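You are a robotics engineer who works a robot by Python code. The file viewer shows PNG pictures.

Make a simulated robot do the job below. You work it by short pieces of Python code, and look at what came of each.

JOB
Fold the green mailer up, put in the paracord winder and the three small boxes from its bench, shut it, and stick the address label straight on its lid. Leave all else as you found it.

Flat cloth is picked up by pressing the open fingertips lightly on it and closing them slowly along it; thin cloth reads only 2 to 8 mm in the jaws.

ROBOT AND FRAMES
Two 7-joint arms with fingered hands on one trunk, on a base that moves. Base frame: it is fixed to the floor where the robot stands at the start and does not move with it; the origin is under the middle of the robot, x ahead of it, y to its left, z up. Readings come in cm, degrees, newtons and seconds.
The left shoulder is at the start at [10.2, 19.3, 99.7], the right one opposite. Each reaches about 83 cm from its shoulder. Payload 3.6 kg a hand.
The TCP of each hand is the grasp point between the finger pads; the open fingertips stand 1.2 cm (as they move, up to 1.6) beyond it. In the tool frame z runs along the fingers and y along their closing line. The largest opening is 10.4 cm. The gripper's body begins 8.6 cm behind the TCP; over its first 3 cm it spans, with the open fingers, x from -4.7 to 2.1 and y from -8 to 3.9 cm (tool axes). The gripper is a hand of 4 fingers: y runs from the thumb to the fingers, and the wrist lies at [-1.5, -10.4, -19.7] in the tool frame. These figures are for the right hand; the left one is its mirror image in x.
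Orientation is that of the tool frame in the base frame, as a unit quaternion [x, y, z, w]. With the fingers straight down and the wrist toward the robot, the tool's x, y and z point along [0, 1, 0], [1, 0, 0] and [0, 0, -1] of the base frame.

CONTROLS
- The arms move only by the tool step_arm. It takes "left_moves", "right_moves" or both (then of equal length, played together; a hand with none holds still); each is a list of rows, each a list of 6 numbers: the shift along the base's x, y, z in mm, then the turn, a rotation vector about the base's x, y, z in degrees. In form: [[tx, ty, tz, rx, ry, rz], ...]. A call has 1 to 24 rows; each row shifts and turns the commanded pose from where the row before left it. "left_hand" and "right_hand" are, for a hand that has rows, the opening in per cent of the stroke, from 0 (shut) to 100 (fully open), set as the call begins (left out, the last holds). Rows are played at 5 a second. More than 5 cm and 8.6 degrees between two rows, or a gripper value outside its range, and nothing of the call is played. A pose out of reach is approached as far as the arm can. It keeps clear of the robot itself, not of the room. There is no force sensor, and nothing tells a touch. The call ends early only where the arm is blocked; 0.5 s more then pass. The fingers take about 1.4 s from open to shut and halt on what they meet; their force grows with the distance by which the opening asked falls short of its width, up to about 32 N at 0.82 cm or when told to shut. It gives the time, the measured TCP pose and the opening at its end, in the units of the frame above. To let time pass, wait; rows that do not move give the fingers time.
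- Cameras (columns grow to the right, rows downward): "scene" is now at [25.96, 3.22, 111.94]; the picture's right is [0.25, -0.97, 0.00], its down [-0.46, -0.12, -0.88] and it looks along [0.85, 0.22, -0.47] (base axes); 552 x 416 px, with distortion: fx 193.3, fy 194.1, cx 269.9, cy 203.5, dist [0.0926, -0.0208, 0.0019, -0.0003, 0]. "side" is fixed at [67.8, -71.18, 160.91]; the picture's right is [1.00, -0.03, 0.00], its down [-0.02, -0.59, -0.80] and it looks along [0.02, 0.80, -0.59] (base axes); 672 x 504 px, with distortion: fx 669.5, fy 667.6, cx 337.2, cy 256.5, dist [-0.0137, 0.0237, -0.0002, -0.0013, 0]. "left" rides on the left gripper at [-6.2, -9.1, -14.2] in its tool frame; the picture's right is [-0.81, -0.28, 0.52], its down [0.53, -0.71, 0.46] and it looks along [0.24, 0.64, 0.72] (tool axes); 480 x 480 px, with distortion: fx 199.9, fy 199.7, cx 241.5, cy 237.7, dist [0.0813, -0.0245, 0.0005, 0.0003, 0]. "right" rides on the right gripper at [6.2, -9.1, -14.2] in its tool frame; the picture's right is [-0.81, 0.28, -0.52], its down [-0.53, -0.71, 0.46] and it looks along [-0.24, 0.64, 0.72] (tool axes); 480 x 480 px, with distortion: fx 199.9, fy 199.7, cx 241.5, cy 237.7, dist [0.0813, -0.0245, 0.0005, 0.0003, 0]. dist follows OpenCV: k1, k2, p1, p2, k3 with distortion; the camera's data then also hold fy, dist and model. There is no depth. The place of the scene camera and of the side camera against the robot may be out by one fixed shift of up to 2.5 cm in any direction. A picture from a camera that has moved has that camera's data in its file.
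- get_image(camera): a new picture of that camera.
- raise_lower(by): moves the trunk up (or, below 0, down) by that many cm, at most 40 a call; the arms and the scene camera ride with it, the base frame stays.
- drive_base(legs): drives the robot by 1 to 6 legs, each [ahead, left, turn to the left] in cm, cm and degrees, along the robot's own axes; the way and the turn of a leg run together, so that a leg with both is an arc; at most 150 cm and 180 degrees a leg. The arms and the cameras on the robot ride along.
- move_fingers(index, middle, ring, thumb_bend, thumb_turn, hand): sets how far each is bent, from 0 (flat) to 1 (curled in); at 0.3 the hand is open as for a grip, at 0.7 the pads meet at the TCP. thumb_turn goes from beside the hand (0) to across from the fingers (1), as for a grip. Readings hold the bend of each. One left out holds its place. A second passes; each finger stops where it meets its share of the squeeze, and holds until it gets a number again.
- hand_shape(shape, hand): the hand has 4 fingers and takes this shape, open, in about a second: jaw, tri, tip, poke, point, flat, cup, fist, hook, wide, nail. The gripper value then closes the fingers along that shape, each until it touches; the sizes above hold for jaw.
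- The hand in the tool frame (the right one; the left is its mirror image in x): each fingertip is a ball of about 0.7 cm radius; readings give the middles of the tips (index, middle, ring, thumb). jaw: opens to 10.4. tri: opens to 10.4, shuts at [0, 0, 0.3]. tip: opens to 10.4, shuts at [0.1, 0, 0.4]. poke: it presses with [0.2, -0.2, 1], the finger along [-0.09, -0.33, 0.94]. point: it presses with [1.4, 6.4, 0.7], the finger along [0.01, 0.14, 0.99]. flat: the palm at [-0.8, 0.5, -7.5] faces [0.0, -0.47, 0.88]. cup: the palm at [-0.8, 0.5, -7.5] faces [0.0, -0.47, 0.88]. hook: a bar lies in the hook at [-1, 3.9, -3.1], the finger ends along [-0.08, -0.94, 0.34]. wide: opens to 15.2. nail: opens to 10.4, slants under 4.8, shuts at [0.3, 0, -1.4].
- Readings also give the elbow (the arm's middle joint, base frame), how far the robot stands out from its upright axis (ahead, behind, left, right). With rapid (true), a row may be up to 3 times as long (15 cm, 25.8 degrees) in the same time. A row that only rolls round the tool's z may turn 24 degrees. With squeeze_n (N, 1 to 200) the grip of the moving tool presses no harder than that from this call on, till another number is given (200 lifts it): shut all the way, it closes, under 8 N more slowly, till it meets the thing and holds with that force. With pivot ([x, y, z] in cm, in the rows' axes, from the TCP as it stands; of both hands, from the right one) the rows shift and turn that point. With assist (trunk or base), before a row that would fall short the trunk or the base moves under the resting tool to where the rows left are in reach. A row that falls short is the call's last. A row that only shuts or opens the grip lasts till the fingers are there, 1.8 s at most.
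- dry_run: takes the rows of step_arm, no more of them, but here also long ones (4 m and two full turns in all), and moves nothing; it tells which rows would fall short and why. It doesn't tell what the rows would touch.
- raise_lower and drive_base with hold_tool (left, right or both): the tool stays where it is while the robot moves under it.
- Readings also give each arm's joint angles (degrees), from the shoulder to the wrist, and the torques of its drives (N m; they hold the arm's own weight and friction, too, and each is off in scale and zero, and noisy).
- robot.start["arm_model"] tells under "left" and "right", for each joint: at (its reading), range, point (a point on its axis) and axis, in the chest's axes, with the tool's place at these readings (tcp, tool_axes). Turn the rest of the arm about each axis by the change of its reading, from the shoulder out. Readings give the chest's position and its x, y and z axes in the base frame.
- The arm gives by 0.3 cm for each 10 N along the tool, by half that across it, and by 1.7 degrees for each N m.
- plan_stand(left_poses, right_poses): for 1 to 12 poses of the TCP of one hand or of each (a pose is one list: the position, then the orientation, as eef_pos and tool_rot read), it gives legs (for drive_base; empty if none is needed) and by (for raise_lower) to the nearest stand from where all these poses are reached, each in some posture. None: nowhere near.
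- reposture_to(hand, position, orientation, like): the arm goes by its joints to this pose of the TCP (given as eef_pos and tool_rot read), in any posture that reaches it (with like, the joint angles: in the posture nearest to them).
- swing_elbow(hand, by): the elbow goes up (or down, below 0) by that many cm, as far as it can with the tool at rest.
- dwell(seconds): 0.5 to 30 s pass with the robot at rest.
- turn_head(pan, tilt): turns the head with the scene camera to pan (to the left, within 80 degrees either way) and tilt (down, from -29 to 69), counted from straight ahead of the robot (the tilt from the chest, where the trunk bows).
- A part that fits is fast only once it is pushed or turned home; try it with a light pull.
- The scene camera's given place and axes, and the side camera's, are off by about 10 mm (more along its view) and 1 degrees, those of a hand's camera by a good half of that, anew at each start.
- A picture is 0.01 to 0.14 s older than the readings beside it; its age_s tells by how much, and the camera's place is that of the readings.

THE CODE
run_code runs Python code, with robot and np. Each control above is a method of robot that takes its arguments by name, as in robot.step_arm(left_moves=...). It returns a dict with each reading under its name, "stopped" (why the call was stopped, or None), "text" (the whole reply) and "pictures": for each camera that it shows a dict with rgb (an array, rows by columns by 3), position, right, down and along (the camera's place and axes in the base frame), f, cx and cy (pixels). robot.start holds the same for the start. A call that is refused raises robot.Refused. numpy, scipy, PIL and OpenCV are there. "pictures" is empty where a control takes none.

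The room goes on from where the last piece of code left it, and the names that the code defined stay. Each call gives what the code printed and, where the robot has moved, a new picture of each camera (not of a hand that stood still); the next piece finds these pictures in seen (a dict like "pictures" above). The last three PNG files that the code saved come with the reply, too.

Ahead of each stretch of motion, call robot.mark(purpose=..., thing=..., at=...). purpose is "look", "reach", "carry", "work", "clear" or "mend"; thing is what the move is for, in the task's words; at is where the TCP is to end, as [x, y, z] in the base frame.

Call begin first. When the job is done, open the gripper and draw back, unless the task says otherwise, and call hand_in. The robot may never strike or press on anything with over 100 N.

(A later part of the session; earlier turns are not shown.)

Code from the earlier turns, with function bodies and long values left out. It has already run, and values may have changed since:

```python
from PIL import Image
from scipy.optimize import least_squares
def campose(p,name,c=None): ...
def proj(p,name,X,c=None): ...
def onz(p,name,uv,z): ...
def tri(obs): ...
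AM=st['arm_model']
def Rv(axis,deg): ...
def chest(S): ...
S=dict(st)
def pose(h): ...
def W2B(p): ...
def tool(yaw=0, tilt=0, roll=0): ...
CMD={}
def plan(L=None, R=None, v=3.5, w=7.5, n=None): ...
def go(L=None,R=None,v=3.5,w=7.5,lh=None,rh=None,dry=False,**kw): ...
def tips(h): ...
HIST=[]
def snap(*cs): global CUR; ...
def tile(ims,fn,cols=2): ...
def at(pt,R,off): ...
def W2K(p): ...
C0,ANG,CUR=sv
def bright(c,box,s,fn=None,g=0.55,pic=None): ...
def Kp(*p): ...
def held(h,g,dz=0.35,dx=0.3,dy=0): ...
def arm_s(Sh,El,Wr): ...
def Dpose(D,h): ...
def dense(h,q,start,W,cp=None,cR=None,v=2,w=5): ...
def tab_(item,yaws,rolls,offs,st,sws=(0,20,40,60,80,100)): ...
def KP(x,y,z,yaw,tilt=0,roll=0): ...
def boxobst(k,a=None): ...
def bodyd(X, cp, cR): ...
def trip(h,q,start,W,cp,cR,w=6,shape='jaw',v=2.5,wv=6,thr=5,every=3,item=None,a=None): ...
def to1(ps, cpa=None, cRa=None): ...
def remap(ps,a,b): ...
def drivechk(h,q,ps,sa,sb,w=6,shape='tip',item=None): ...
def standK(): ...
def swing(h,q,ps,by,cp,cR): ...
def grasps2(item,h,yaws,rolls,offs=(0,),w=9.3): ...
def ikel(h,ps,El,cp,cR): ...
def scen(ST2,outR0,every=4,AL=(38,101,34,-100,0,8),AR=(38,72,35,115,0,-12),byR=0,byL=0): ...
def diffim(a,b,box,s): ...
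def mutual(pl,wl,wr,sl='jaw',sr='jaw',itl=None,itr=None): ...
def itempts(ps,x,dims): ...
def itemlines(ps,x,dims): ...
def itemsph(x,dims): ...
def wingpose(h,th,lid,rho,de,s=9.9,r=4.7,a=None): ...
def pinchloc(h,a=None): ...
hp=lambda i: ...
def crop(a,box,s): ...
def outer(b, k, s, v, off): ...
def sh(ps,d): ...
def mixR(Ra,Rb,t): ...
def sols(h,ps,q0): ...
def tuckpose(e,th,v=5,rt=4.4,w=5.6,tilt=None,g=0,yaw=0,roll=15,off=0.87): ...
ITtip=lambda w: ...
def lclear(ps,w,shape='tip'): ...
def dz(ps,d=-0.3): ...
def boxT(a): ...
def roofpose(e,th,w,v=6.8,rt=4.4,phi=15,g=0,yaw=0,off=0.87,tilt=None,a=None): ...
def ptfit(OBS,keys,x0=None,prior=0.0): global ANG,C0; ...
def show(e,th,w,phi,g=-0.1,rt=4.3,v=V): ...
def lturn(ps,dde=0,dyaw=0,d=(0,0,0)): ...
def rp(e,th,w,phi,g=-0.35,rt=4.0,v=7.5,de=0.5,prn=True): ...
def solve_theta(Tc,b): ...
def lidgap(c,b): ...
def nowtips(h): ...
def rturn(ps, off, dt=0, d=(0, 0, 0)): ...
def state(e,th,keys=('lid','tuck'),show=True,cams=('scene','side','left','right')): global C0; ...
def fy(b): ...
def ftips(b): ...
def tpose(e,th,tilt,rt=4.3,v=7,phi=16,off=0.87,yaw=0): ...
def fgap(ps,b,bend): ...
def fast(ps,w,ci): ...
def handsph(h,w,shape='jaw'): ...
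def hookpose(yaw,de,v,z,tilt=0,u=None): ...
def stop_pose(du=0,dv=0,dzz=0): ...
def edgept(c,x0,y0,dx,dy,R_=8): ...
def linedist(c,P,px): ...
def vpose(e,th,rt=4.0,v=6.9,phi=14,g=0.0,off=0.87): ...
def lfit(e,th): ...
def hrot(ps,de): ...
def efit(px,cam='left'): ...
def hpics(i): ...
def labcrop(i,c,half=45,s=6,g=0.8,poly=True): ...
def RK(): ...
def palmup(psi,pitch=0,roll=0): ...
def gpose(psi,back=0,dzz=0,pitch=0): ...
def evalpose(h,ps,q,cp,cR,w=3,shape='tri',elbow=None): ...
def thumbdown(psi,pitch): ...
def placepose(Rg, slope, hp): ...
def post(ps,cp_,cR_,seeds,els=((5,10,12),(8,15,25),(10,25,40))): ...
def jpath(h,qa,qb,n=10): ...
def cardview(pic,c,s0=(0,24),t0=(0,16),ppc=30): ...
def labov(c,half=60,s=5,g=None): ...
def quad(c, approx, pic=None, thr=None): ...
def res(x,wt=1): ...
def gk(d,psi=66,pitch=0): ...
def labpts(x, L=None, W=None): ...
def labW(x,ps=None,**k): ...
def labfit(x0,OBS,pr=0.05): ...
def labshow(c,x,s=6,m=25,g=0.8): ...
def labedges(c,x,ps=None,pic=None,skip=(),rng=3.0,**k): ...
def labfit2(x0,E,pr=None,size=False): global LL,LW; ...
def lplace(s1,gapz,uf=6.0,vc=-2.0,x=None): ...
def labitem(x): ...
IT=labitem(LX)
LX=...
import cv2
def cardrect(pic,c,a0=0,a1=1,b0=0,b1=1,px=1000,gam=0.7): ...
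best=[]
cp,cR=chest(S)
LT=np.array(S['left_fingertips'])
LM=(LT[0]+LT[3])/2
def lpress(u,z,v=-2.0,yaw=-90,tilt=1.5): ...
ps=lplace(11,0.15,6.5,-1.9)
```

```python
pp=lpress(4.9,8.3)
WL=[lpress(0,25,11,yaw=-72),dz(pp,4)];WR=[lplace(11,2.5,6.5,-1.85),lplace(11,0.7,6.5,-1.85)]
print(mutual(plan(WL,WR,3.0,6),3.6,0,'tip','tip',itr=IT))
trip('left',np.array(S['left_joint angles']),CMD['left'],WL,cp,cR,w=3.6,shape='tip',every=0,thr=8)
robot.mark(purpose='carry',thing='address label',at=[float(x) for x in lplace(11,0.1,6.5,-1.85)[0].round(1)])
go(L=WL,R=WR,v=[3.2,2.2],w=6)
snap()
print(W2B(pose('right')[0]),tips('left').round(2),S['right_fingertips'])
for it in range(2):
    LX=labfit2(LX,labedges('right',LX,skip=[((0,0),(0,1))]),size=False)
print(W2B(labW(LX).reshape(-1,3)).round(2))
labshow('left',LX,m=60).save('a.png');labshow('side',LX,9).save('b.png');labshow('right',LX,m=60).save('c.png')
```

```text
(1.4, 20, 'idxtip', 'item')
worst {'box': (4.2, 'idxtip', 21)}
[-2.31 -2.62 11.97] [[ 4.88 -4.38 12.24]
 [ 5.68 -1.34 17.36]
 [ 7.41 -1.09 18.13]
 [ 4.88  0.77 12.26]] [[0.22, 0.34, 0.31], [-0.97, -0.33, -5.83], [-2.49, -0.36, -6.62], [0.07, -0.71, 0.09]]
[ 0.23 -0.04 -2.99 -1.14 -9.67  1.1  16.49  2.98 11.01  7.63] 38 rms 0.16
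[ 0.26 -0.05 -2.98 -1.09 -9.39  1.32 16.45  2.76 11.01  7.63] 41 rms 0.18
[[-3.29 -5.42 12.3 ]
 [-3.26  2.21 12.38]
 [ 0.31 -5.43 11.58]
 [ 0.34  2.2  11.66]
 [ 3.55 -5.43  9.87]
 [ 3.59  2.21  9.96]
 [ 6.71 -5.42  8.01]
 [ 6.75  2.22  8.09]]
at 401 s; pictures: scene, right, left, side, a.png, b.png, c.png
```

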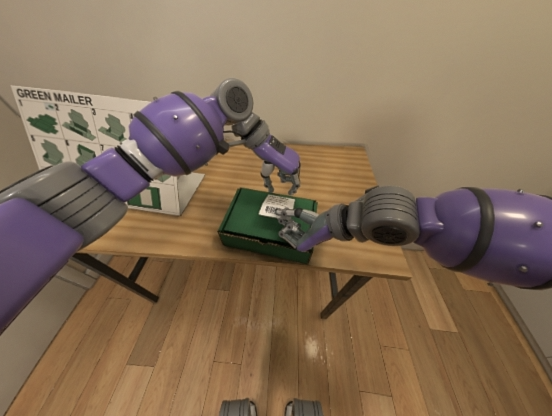

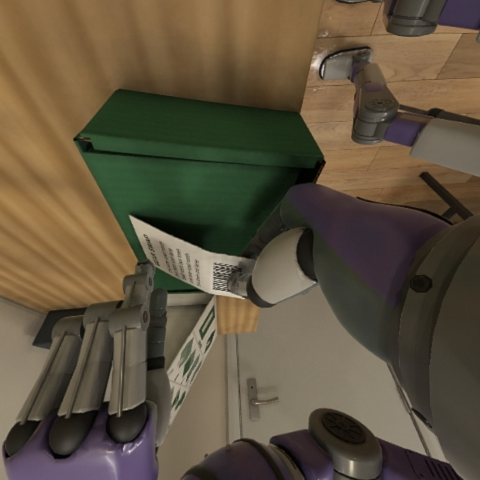

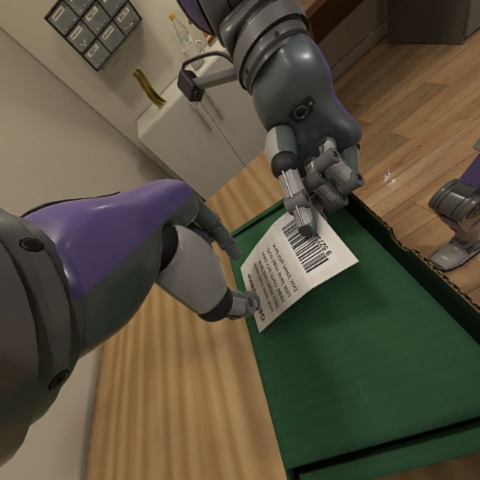

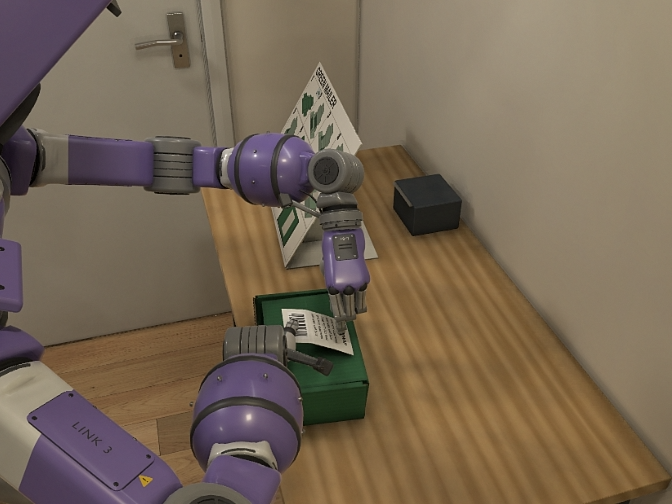

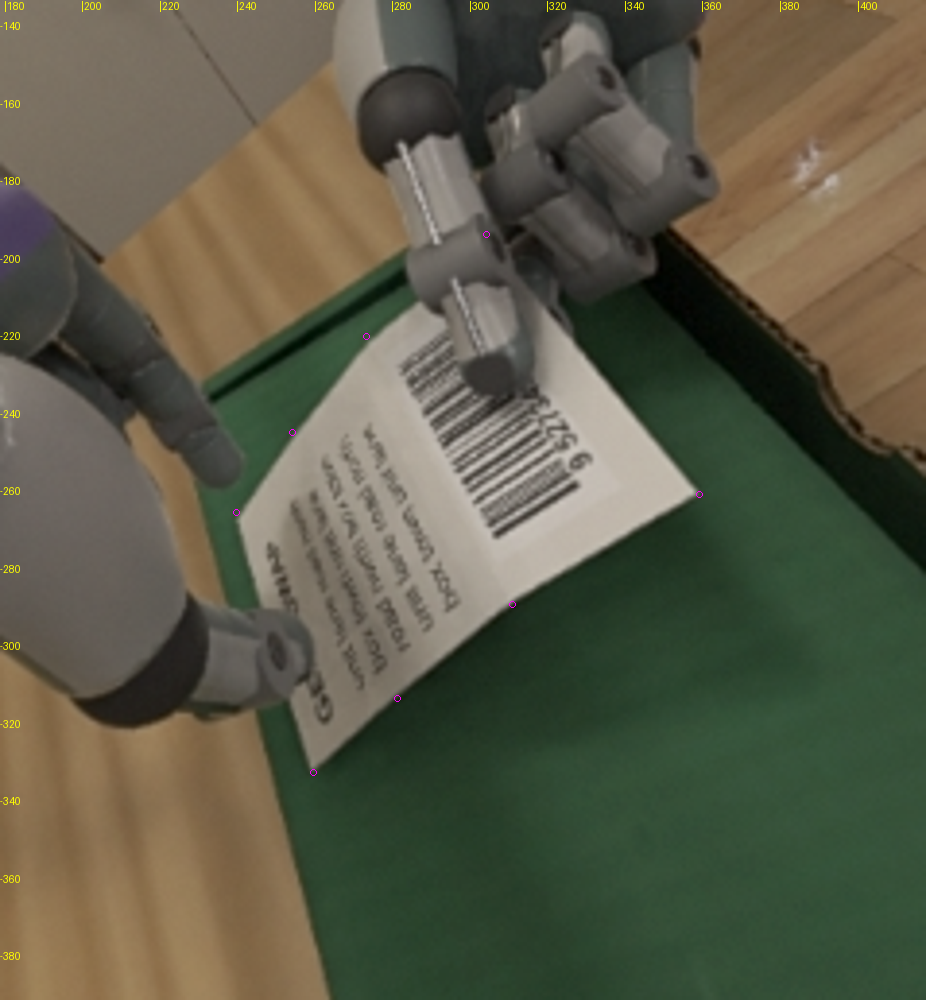

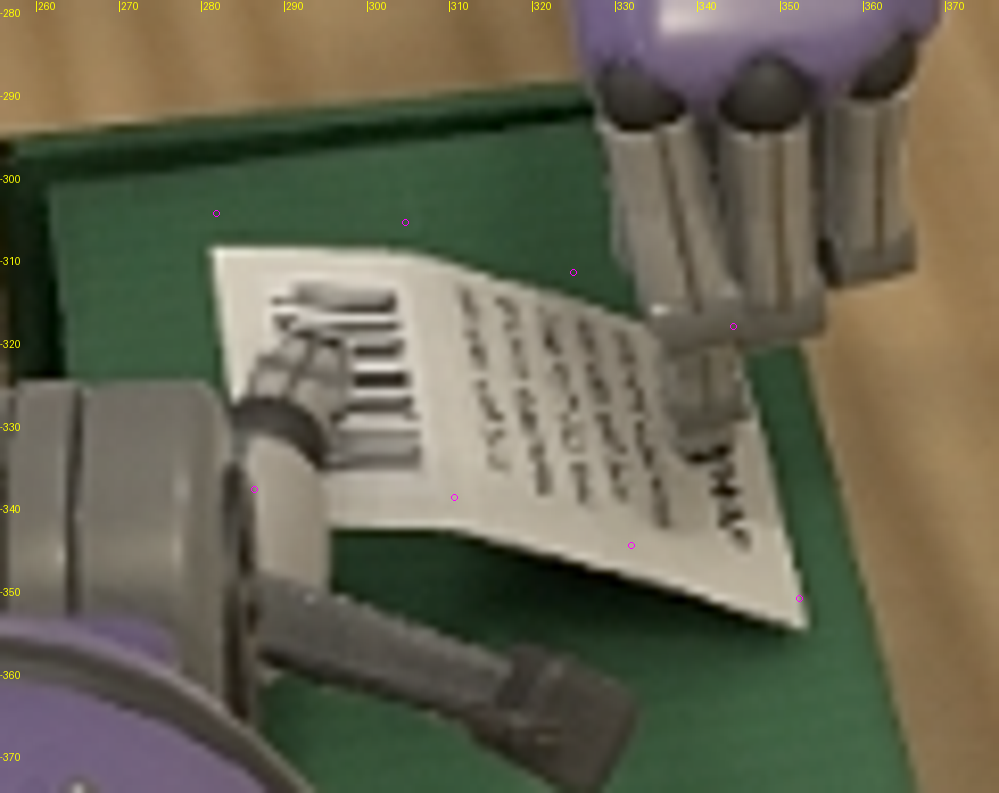

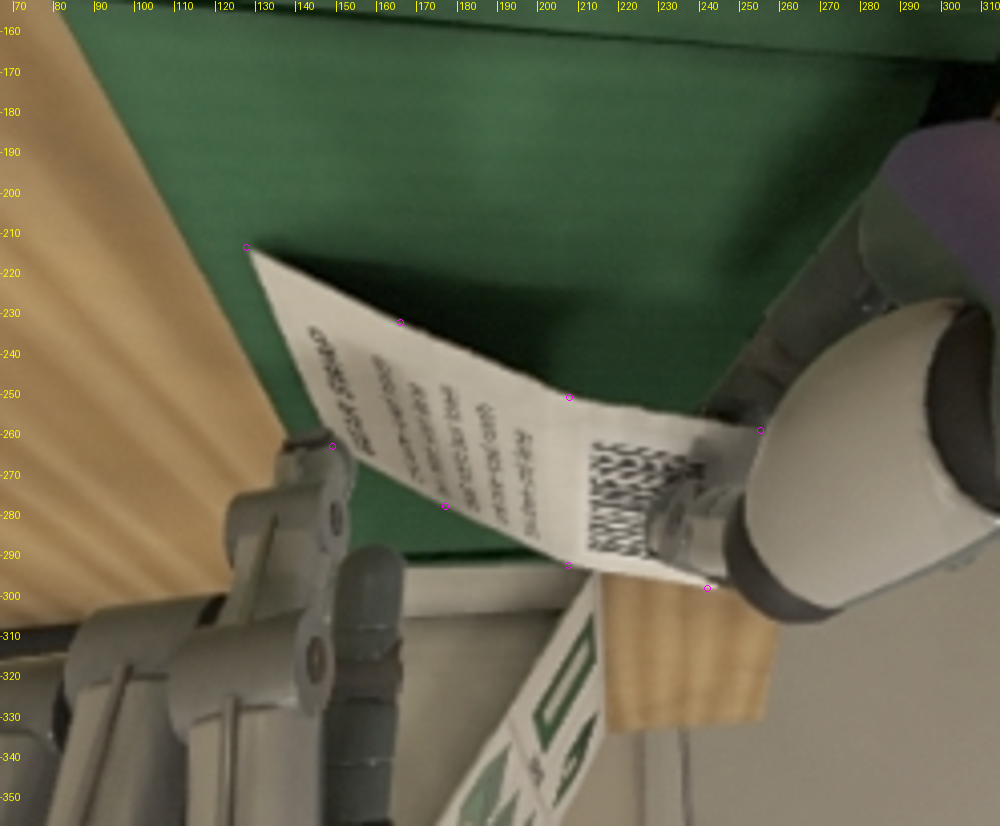

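```python
E=labedges('right',LX,skip=[((0,0),(0,1))])+labedges('left',LX,skip=[((0,0),(1,0))])
LX2=labfit2(LX,E,size=True);print(W2B(labW(LX2).reshape(-1,3)).round(2))
bright('left',(220,180,480,480),3.4,'a.png',0.55);bright('right',(65,110,335,305),4,'b.png',0.55);bright('side',(245,280,380,420),7,'c.png',0.6)
```

```text
[ 0.23  0.   -2.9  -0.55 -9.26  1.42 16.4   2.96 11.09  7.52] 74 rms 0.19
[[-3.3  -5.34 12.25]
 [-3.26  2.18 12.4 ]
 [ 0.32 -5.34 11.52]
 [ 0.36  2.17 11.67]
 [ 3.59 -5.32  9.79]
 [ 3.63  2.19  9.94]
 [ 6.76 -5.3   7.9 ]
 [ 6.8   2.21  8.05]]
at 401 s; pictures: a.png, b.png, c.png
```

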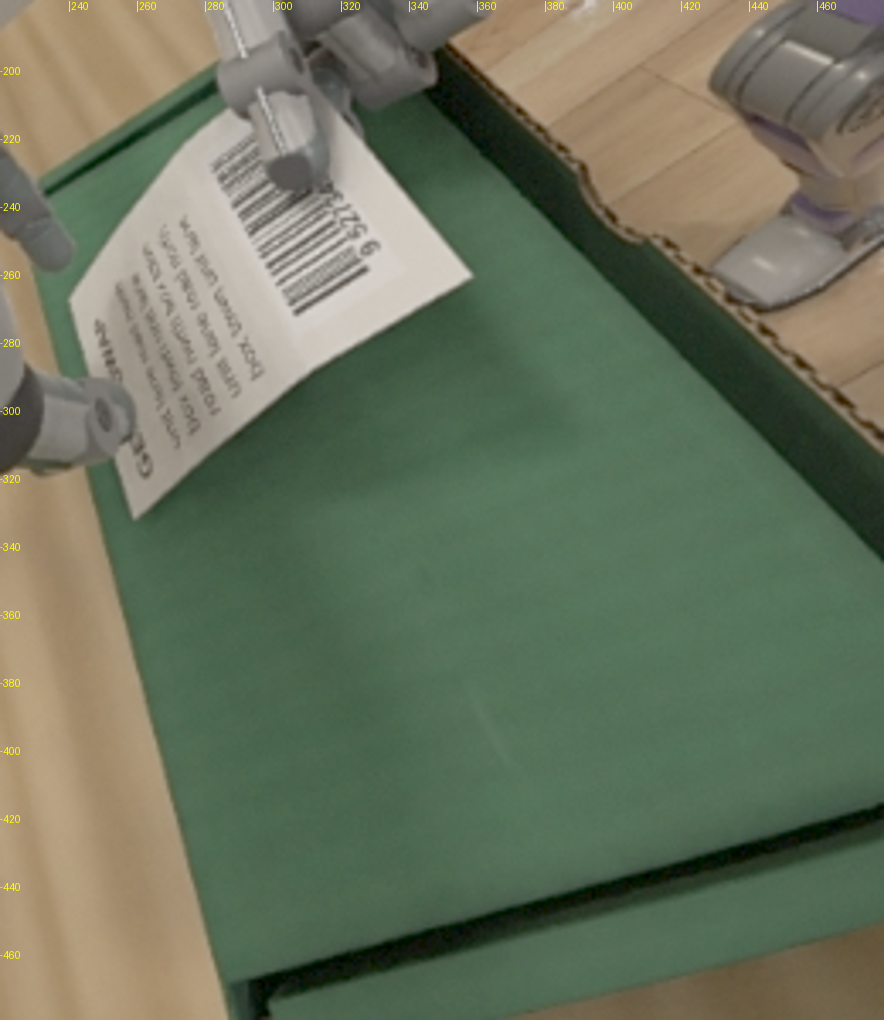

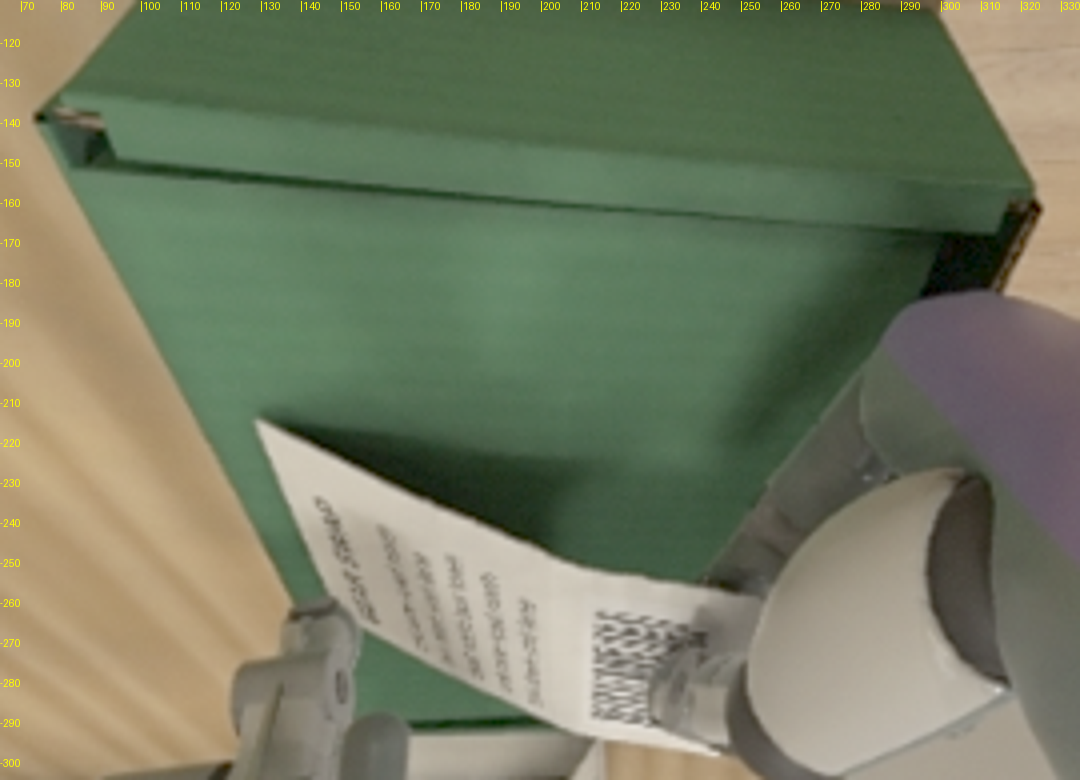

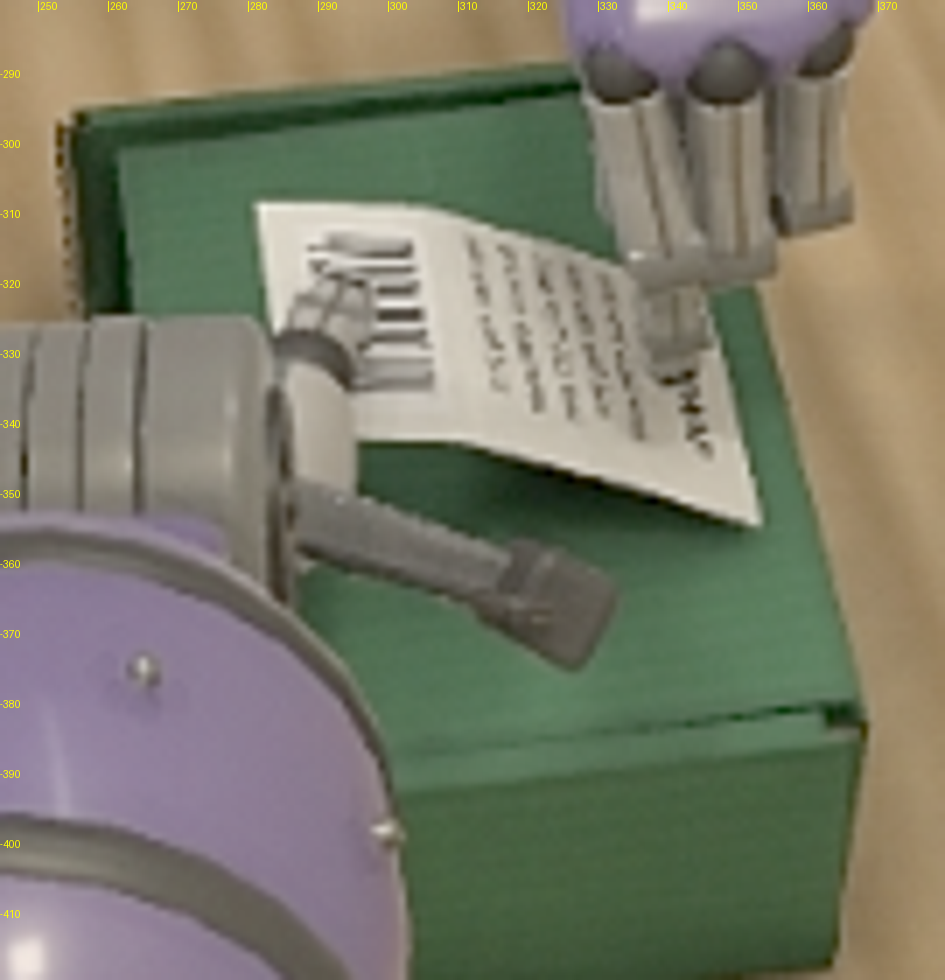

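```python
for z in (7.5,7.65):
    print('z',z)
    print('L',W2B(onz(CUR['left'],'left',np.array([[286.3,467.5],[262,377],[247.5,323],[231,258],[233,236.3],[479,414.7],[479,344],[400,264.5],[346,208],[239.7,267.3],[259,331.8]]),79.95+z)).round(2).tolist())
    print('R',W2B(onz(CUR['right'],'right',np.array([[82,151.5],[111,208],[137.5,259],[299,167.8],[165,289],[200,288.5],[128.3,213.7]]),79.95+z)).round(2).tolist())
    print('S',W2B(onz(CUR['side'],'side',np.array([[261.3,300.8],[326,293.6],[367,380],[352.5,320],[302,386],[353.3,354.6]]),79.95+z)).round(2).tolist())
X,e=tri([(CUR['left'],'left',(239.7,267.3)),(CUR['right'],'right',(128.3,213.7))]);print(W2B(X),e)
X,e=tri([(CUR['left'],'left',(233,236.3)),(CUR['right'],'right',(82,151.5))]);print(W2B(X),e)
```

```text
z 7.5
L [[7.99, 10.21, 7.5], [7.97, 5.21, 7.5], [7.95, 0.72, 7.5], [7.75, -7.53, 7.5], [6.56, -10.59, 7.5], [-3.67, 10.27, 7.5], [-6.05, 7.61, 7.5], [-6.04, 1.89, 7.5], [-6.17, -5.13, 7.5], [6.97, -5.58, 7.5], [7.02, 1.94, 7.5]]
R [[7.93, -10.22, 7.5], [8.01, -5.48, 7.5], [8.04, 2.26, 7.5], [-6.21, -10.37, 7.5], [6.43, 10.36, 7.5], [1.56, 10.52, 7.5], [6.93, -4.9, 7.5]]
S [[-6.32, 9.42, 7.5], [4.81, 9.58, 7.5], [7.91, -11.26, 7.5], [8.12, 2.16, 7.5], [-1.74, -10.92, 7.5], [6.84, -5.73, 7.5]]
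z 7.65
L [[7.92, 10.19, 7.65], [7.89, 5.23, 7.65], [7.87, 0.78, 7.65], [7.68, -7.41, 7.65], [6.5, -10.44, 7.65], [-3.65, 10.25, 7.65], [-6.01, 7.61, 7.65], [-6.0, 1.94, 7.65], [-6.14, -5.03, 7.65], [6.91, -5.47, 7.65], [6.95, 1.99, 7.65]]
R [[7.84, -10.32, 7.65], [7.92, -5.63, 7.65], [7.94, 2.02, 7.65], [-6.13, -10.46, 7.65], [6.36, 10.02, 7.65], [1.54, 10.18, 7.65], [6.85, -5.06, 7.65]]
S [[-6.32, 9.24, 7.65], [4.79, 9.4, 7.65], [7.88, -11.4, 7.65], [8.09, 2.0, 7.65], [-1.75, -11.06, 7.65], [6.81, -5.87, 7.65]]
[ 6.76 -5.29  7.89] [0.3, 0.5]
[  7.03 -10.56   7.87] [4.3, 12.1]
at 401 s; pictures: none, as the robot has not moved
```

```python
LX=LX2
r1=sh(CMD['right'],[-0.25,-0.5,-0.4])
pp=lpress(4.85,8.1,-2.15)
robot.mark(purpose='work',thing='address label',at=[float(x) for x in pp[0].round(1)])
go(L=[dz(pp,2.3),pp],R=[r1,r1],v=[0.7,0.5],w=3)
snap()
print(W2B(pose('right')[0]),W2B(pose('left')[0]),W2B(CMD['left'][0]),tips('left').round(2),S['left_fingertips'],S['right_fingertips'])
labshow('left',LX,m=60).save('a.png');labshow('side',LX,9).save('b.png');labshow('right',LX,m=60).save('c.png')
```

```text
[-2.55 -3.19 11.43] [ 4.82 -2.14  8.82] [ 4.87 -2.2   8.47] [[ 4.79 -4.67  8.43]
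 [ 5.59 -1.65 13.56]
 [ 7.32 -1.41 14.34]
 [ 4.81  0.48  8.47]] [[-0.02, 2.52, 0.44], [0.78, -0.39, -4.75], [2.51, -0.62, -5.53], [-0.01, -2.63, 0.3]] [[0.22, 0.34, 0.31], [-0.97, -0.33, -5.83], [-2.49, -0.36, -6.62], [0.04, -0.75, 0.23]]
at 403 s; pictures: scene, right, left, side, a.png, b.png, c.png
```

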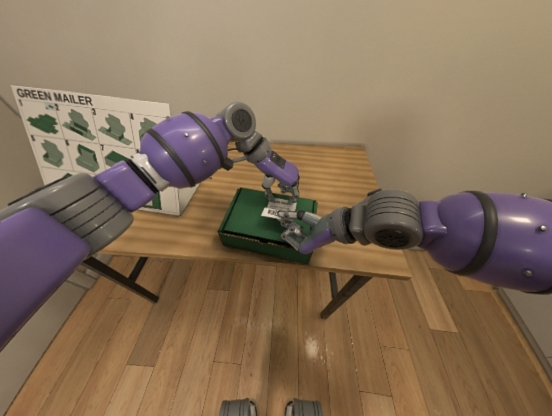

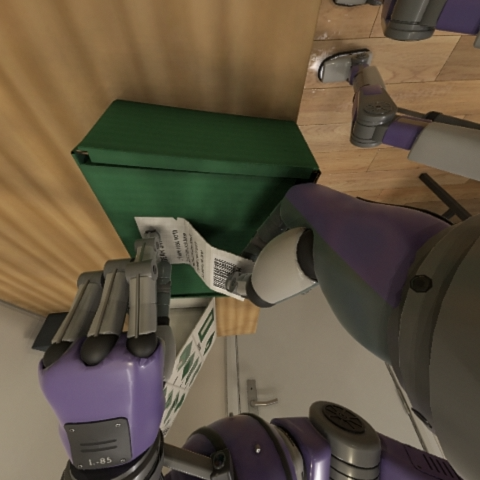

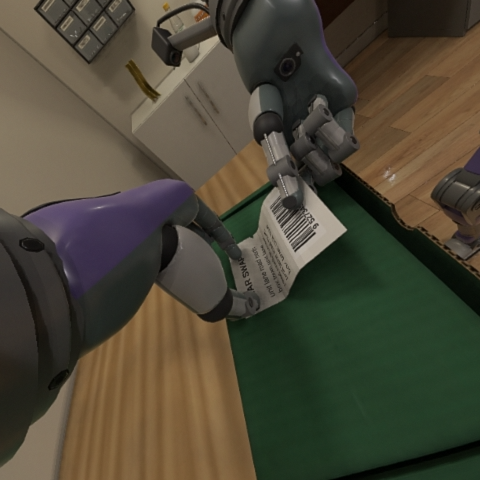

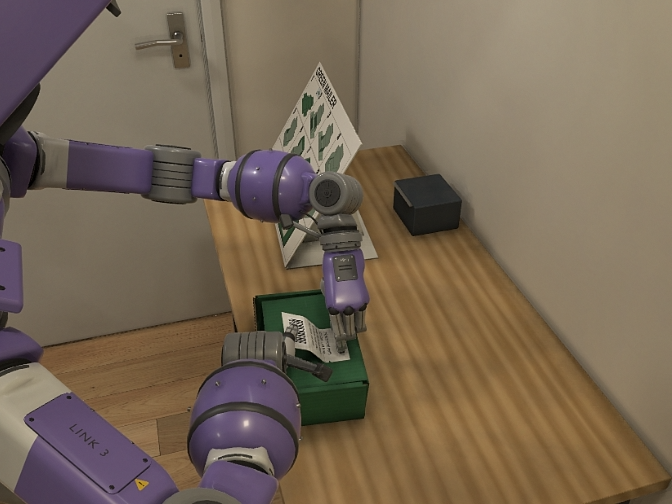

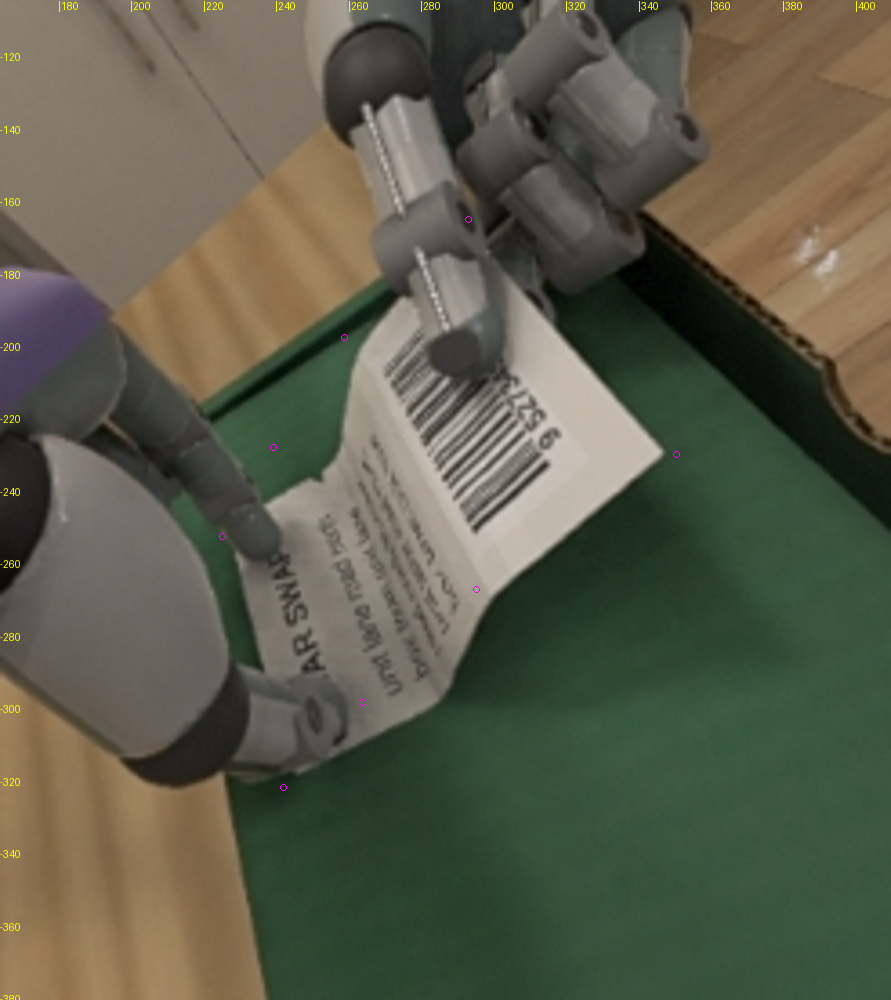

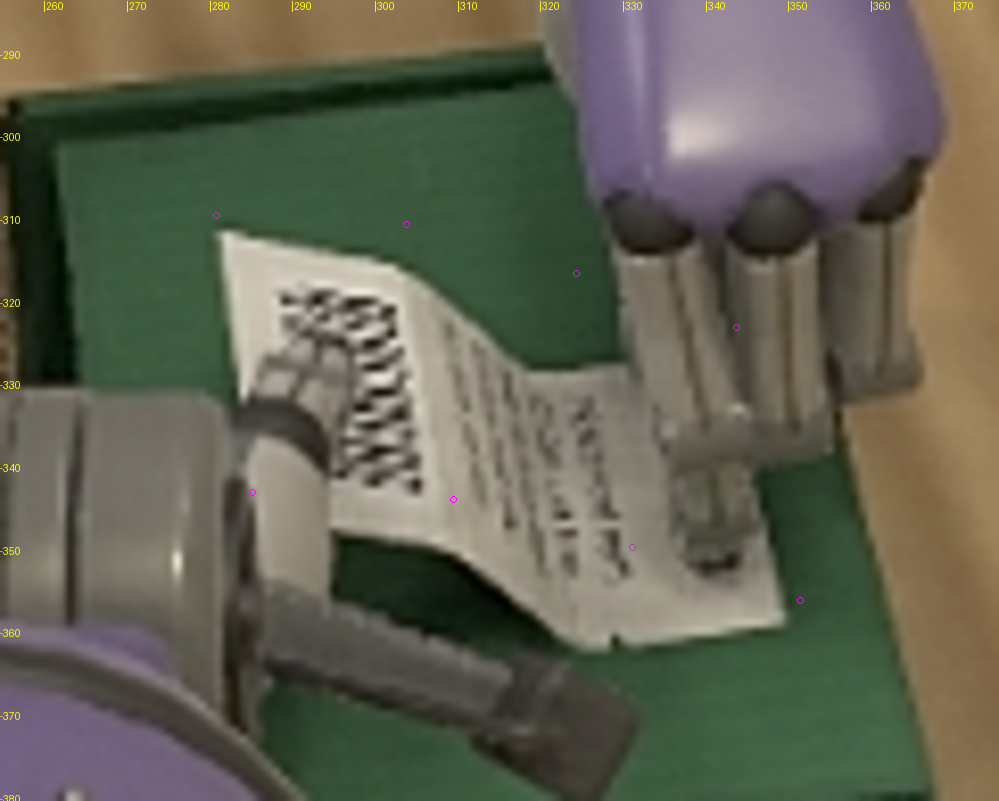

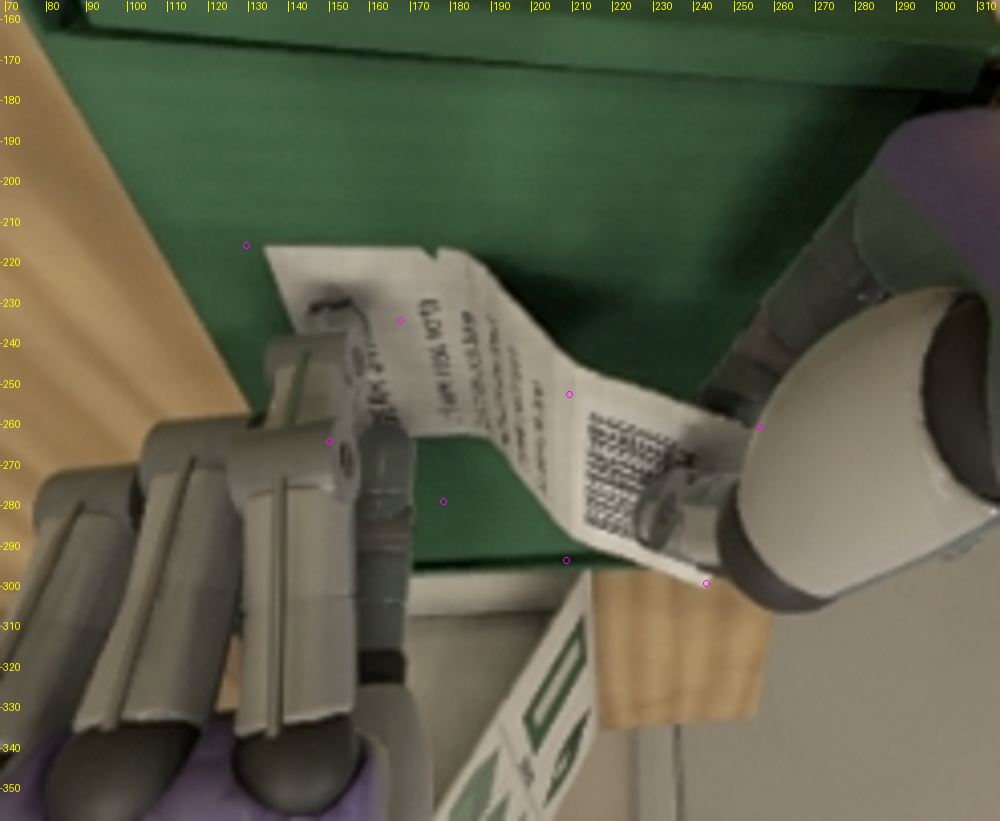

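```python
z=7.6
print('R',W2B(onz(CUR['right'],'right',np.array([[134.3,216.3],[172,216.7],[141.5,236.5],[171,262.5],[185,262.5]]),79.95+z)).round(2).tolist())
print('S',W2B(onz(CUR['side'],'side',np.array([[349.7,359],[331,361],[319.5,328.5],[331,327.7],[346,341]]),79.95+z)).round(2).tolist())
print('L',W2B(onz(CUR['left'],'left',np.array([[246,318],[284,298.5],[230,260],[236.5,288],[249,236.5]]),79.95+z)).round(2).tolist())
ps=CMD['right']
for d,w in (([0,0,0],2.0),([-1.5,-0.8,0.1],2.0),([-3,-2,0.3],2.0),([-6,-6,2],2.0)):
    p_=sh(ps,d);n,c,r_=handsph('right',w,'tip');dd=boxobst(W2K(p_[0]+c@p_[1].T))-r_;print(d,dd.min().round(2),n[dd.argmin()],W2B(p_[0]+p_[1]@ITtip(w)).round(1))
```

```text
R [[6.04, -6.13, 7.6], [3.17, -6.24, 7.6], [6.15, -3.5, 7.6], [4.26, 1.09, 7.6], [2.78, 1.11, 7.6]]
S [[6.11, -6.67, 7.6], [3.22, -6.64, 7.6], [2.48, 0.88, 7.6], [4.34, 0.77, 7.6], [6.21, -2.66, 7.6]]
L [[6.03, 1.56, 7.6], [2.45, 1.59, 7.6], [6.03, -4.44, 7.6], [6.15, -1.26, 7.6], [3.22, -5.73, 7.6]]
[0, 0, 0] 0.63 idx [-3.3 -2.8 10.1]
[-1.5, -0.8, 0.1] 0.77 idx [-4.8 -3.6 10.2]
[-3, -2, 0.3] 0.78 idx [-6.3 -4.8 10.4]
[-6, -6, 2] 3.76 idx [-9.3 -8.8 12.1]
at 403 s; pictures: none, as the robot has not moved
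```

```python
ps=CMD['right']
WR=[sh(ps,[-0.4,-0.2,0.35]),sh(ps,[-2.5,-2,0.5]),sh(ps,[-4,-5,1.5]),(sh(ps,[-4,-16,8])[0],Rv([0,0,1],-15)@ps[1])]
trip('right',np.array(S['right_joint angles']),ps,WR,cp,cR,w=2,shape='tip',every=2,thr=6)
robot.mark(purpose='clear',thing='address label',at=[float(x) for x in WR[-1][0].round(1)])
go(R=WR,v=[0.15,0.8,1.3,2.6],w=5,rh=22,squeeze_n=200)
snap()
print(W2B(pose('right')[0]),S['right_width'],tips('left').round(2),S['right_fingertips'])
bright('left',(190,170,420,400),4.3,'a.png',0.7);bright('side',(245,280,380,420),7,'b.png',0.7);Image.fromarray(CUR['right']['rgb']).resize((960,960)).save('c.png')
```

```text
0 [ 5. 32. 12.] [  85   57  -85  127   61  -35 -150]  el [-12. -11.  30.] box/idx:1.0
2 [ 3. 31. 12.] [  83   62  -85  132   58  -34 -149]  el [-14. -13.  30.] box/idx:1.0
4 [ 1. 28. 13.] [  83   69  -86  137   61  -32 -152]  el [-17. -15.  32.] box/idx:2.2
6 [ 1. 24. 15.] [  83   78  -84  142   62  -31 -149]  el [-20. -17.  35.] box/idx:4.9
7 [ 1. 22. 17.] [  87   82  -87  143   65  -30 -151] e0.4 el [-22. -18.  36.] 
8 [ 0. 21. 18.] [  95   87  -93  143   73  -28 -157] e1.0 el [-24. -19.  38.] 
9 [ 0. 19. 19.] [ 107   91 -103  143   81  -28 -164] e1.6 el [-26. -19.  39.] 
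10 [-0. 17. 20.] [ 121   96 -114  143   89  -31 -170] e2.1 el [-29. -20.  38.] 
worst {'box': (1.0, 'idx', 2)}
!! None [('right hand out of reach, approached as far as the arm can', 'row 14 (row 14: joint 4 at its end (1 is at the shoulder); short by 0.6 cm and 1.0 degrees)'), ("right joints allow a turn about the tool's z of", [20.0, 0.0])]
Traceback (most recent call last):
  File "code319", line 5, in <module>
    go(R=WR,v=[0.15,0.8,1.3,2.6],w=5,rh=22,squeeze_n=200)
    ~~^^^^^^^^^^^^^^^^^^^^^^^^^^^^^^^^^^^^^^^^^^^^^^^^^^^
  File "code10", line 49, in go
    chk(r)
    ~~~^^^
  File "code48", line 6, in chk
    print('!!',r.get('stopped'),[(k,r[k]) for k in r if k not in st]); sync([h for h in ('left','right') if r.get('stopped') or any(h in k for k in odd)]); raise Stop()
                                                                                                                                                            ^^^^^^^^^^^^
Stop
at 406 s; pictures: scene, right, side
```

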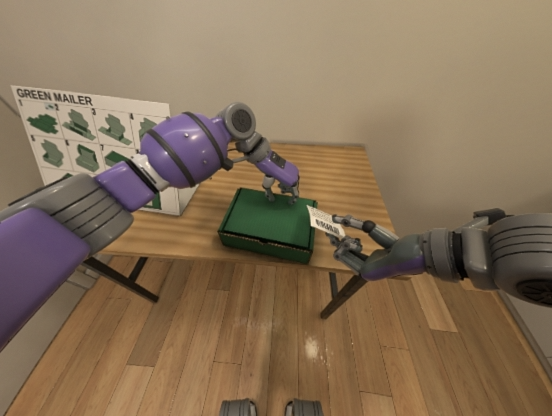

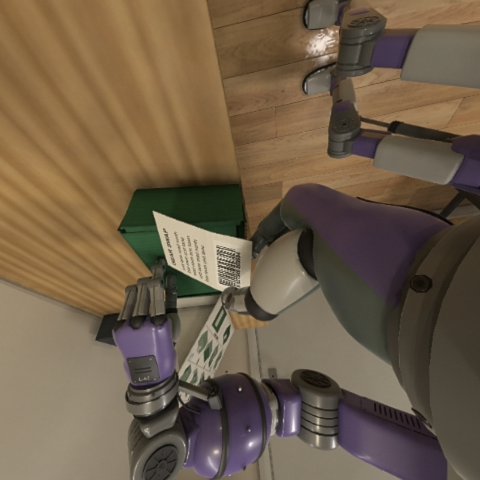

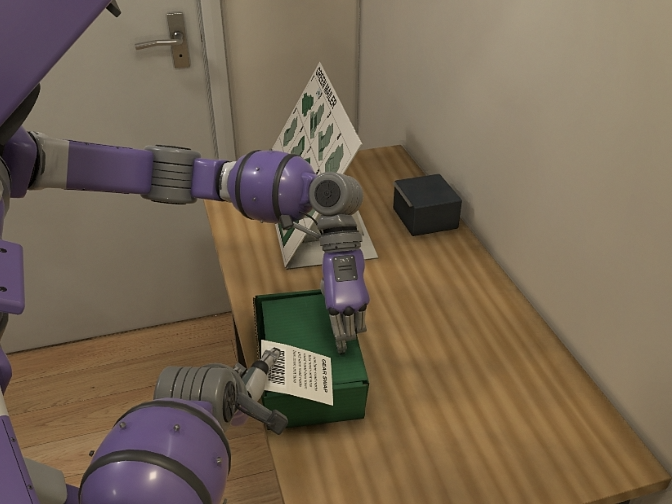

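```python
snap()
print(W2B(pose('right')[0]),S['right_width'],tips('right').round(2),S['right_fingertips'],S['right_joint angles'])
print(tips('left').round(2),W2B(pose('left')[0]),W2B(CMD['left'][0]))
bright('right',(110,170,310,330),5,'a.png',0.7);bright('side',(240,280,380,440),6.5,'b.png',0.7);Image.fromarray(CUR['left']['rgb']).resize((960,960)).save('c.png')
```

```text
[ -6.46 -14.27  16.62] 2.46 [[ -6.91 -13.88  14.85]
 [ -9.55 -17.71  17.94]
 [-11.15 -17.63  18.84]
 [ -5.64 -14.21  18.36]] [[0.04, 1.84, 0.31], [-0.93, -0.42, -4.71], [-2.5, -0.68, -5.62], [0.01, -1.91, 0.26]] [83.7, 83.5, -82.6, 143.9, 65.0, -30.4, -149.8]
[[ 4.82 -4.79  8.42]
 [ 5.6  -1.69 13.52]
 [ 7.33 -1.44 14.29]
 [ 4.81  0.43  8.42]] [ 4.82 -2.19  8.78] [ 4.87 -2.2   8.47]
at 408 s; pictures: a.png, b.png, c.png
```

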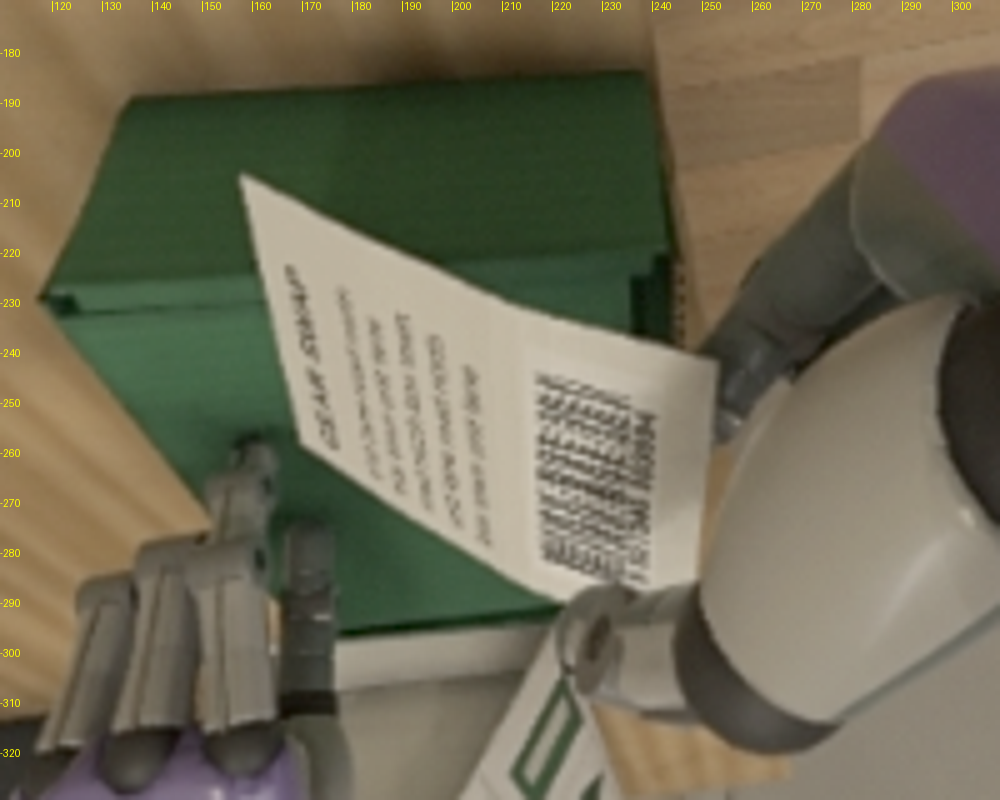

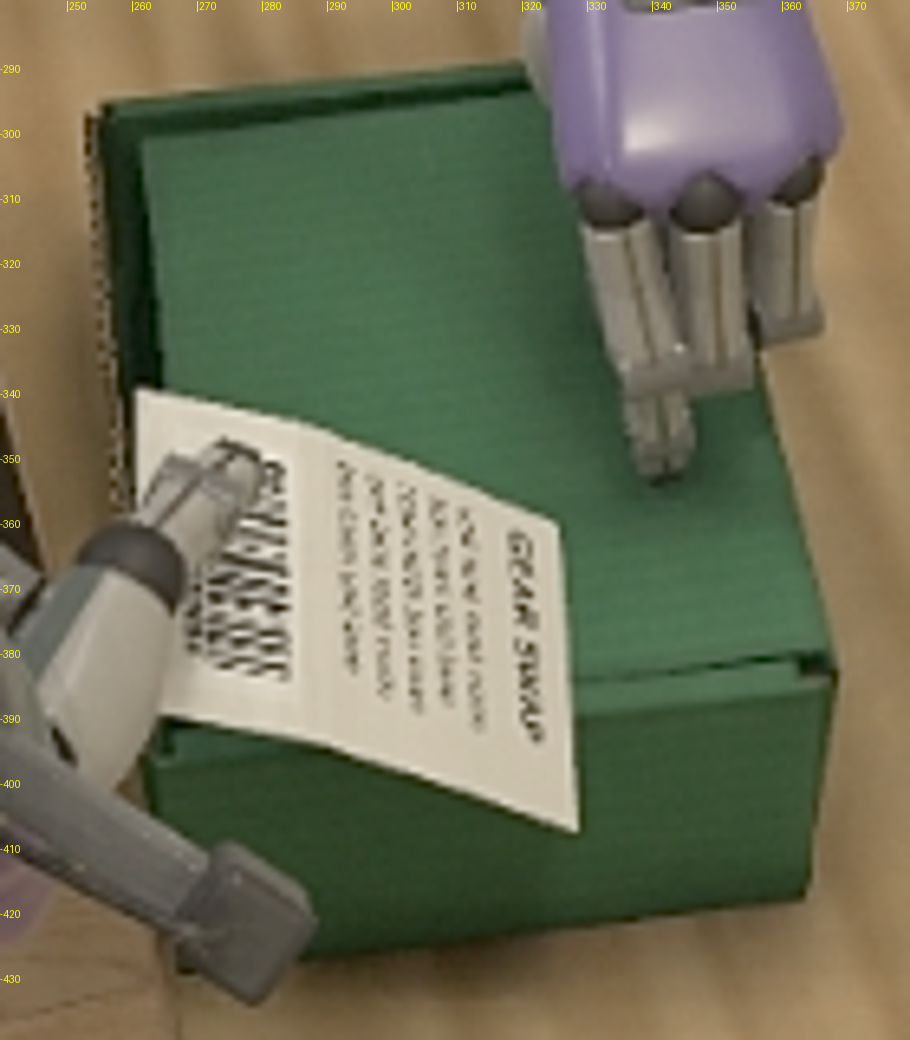

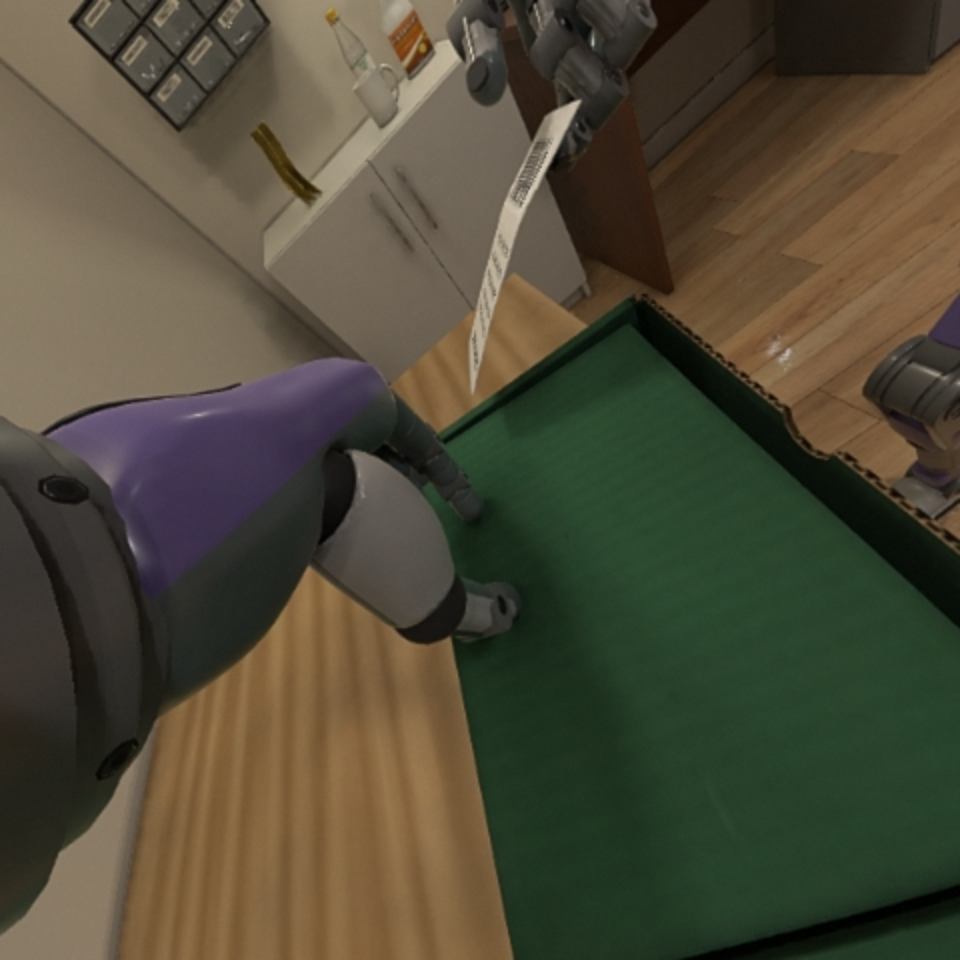

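```python
LXold=LX.copy()
def labfit3(x0,E,pr=None):
    y0=np.array(x0,float);pr=np.r_[np.full(3,0.1),np.full(5,0.01)] if pr is None else pr
    def res(x):
        P=labW(x);r=[]
        for c,e,px in E:
            uv=proj(CUR[c],c,P[e[0]]+np.linspace(0,1,5)[:,None]*(P[e[1]]-P[e[0]]));i=np.argmin(np.linalg.norm((uv[1:]+uv[:-1])/2-px,axis=1));d=uv[i+1]-uv[i];d/=np.linalg.norm(d);r.append((px-uv[i])@[-d[1],d[0]]*(1 if c=='right' else 0.5))
        return np.r_[r,pr*(x-y0)]
    s=least_squares(res,y0,loss='soft_l1',f_scale=0.4);r=res(s.x)[:len(E)];print(s.x.round(2),len(E),'rms',np.sqrt((r**2).mean()).round(2));return s.x
def labfitp(x0,OBS,pr=0.02):
    def res(x):
        P=labW(x);return np.r_[np.concatenate([proj(CUR[c],c,P[i,j])[0]-px for c,i,j,px in OBS]),pr*(x-x0)]
    s=least_squares(res,x0,loss='soft_l1');print(s.x.round(2),res(s.x)[:-8].round(1));return s.x
x0=LX.copy();x0[1]+=1.5
LX=labfitp(x0,[('right',3,0,(157.6,203.8)),('right',3,1,(169.8,258.3)),('right',1,0,(211,229.8)),('right',1,1,(214,286.3)),('right',0,0,(253.2,241.5)),('right',2,0,(183.5,217.8)),('left',0,1,(290,50)),('left',3,1,(236.5,196))])
for it in range(2): LX=labfit3(LX,labedges('right',LX))
def infinger(x,tip):
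    Q=labpts(x);ex_=(Q[1,0]-Q[0,0]);ex_/=np.linalg.norm(ex_);ey_=(Q[0,1]-Q[0,0]);ey_/=np.linalg.norm(ey_);d=np.array(tip)-Q[0,0];return np.round([d@ex_,d@ey_,d@np.cross(ex_,ey_)],2)
print('tip in label frame: before',infinger(LXold,[0.22,0.34,0.31]),'now',infinger(LX,S['right_fingertips'][0]))
print(W2B(labW(LX).reshape(-1,3)).round(1))
tile([labshow('left',LX),labshow('side',LX,9),labshow('scene',LX,9),labshow('right',LX,4)],'a.png',2)
```

```text
[ 0.87  1.94 -2.2  10.78  3.75  9.24 17.81 -0.83] [ 0.5  0.  -0.4 -1.1  0.5  1.2 -0.8 -0.1 -1.8 -0.3 -0.4 -1.5  1.4 -1.2 -0.7  0.7]
[ 0.93  1.49 -2.72 10.25  6.4  10.19 12.34  3.32] 46 rms 0.37
[ 0.93  1.47 -2.76 10.19  6.3  10.2  12.51  3.26] 45 rms 0.12
tip in label frame: before [ 1.3   2.91 -0.52] now [ 1.04  2.93 -0.84]
[[ -7.7 -17.   15.3]
 [ -7.1  -9.7  17.2]
 [ -4.4 -16.8  13.7]
 [ -3.8  -9.6  15.6]
 [ -1.5 -16.5  11.4]
 [ -0.9  -9.3  13.3]
 [  1.2 -16.1   9. ]
 [  1.9  -8.9  10.9]]
at 408 s; pictures: a.png
```

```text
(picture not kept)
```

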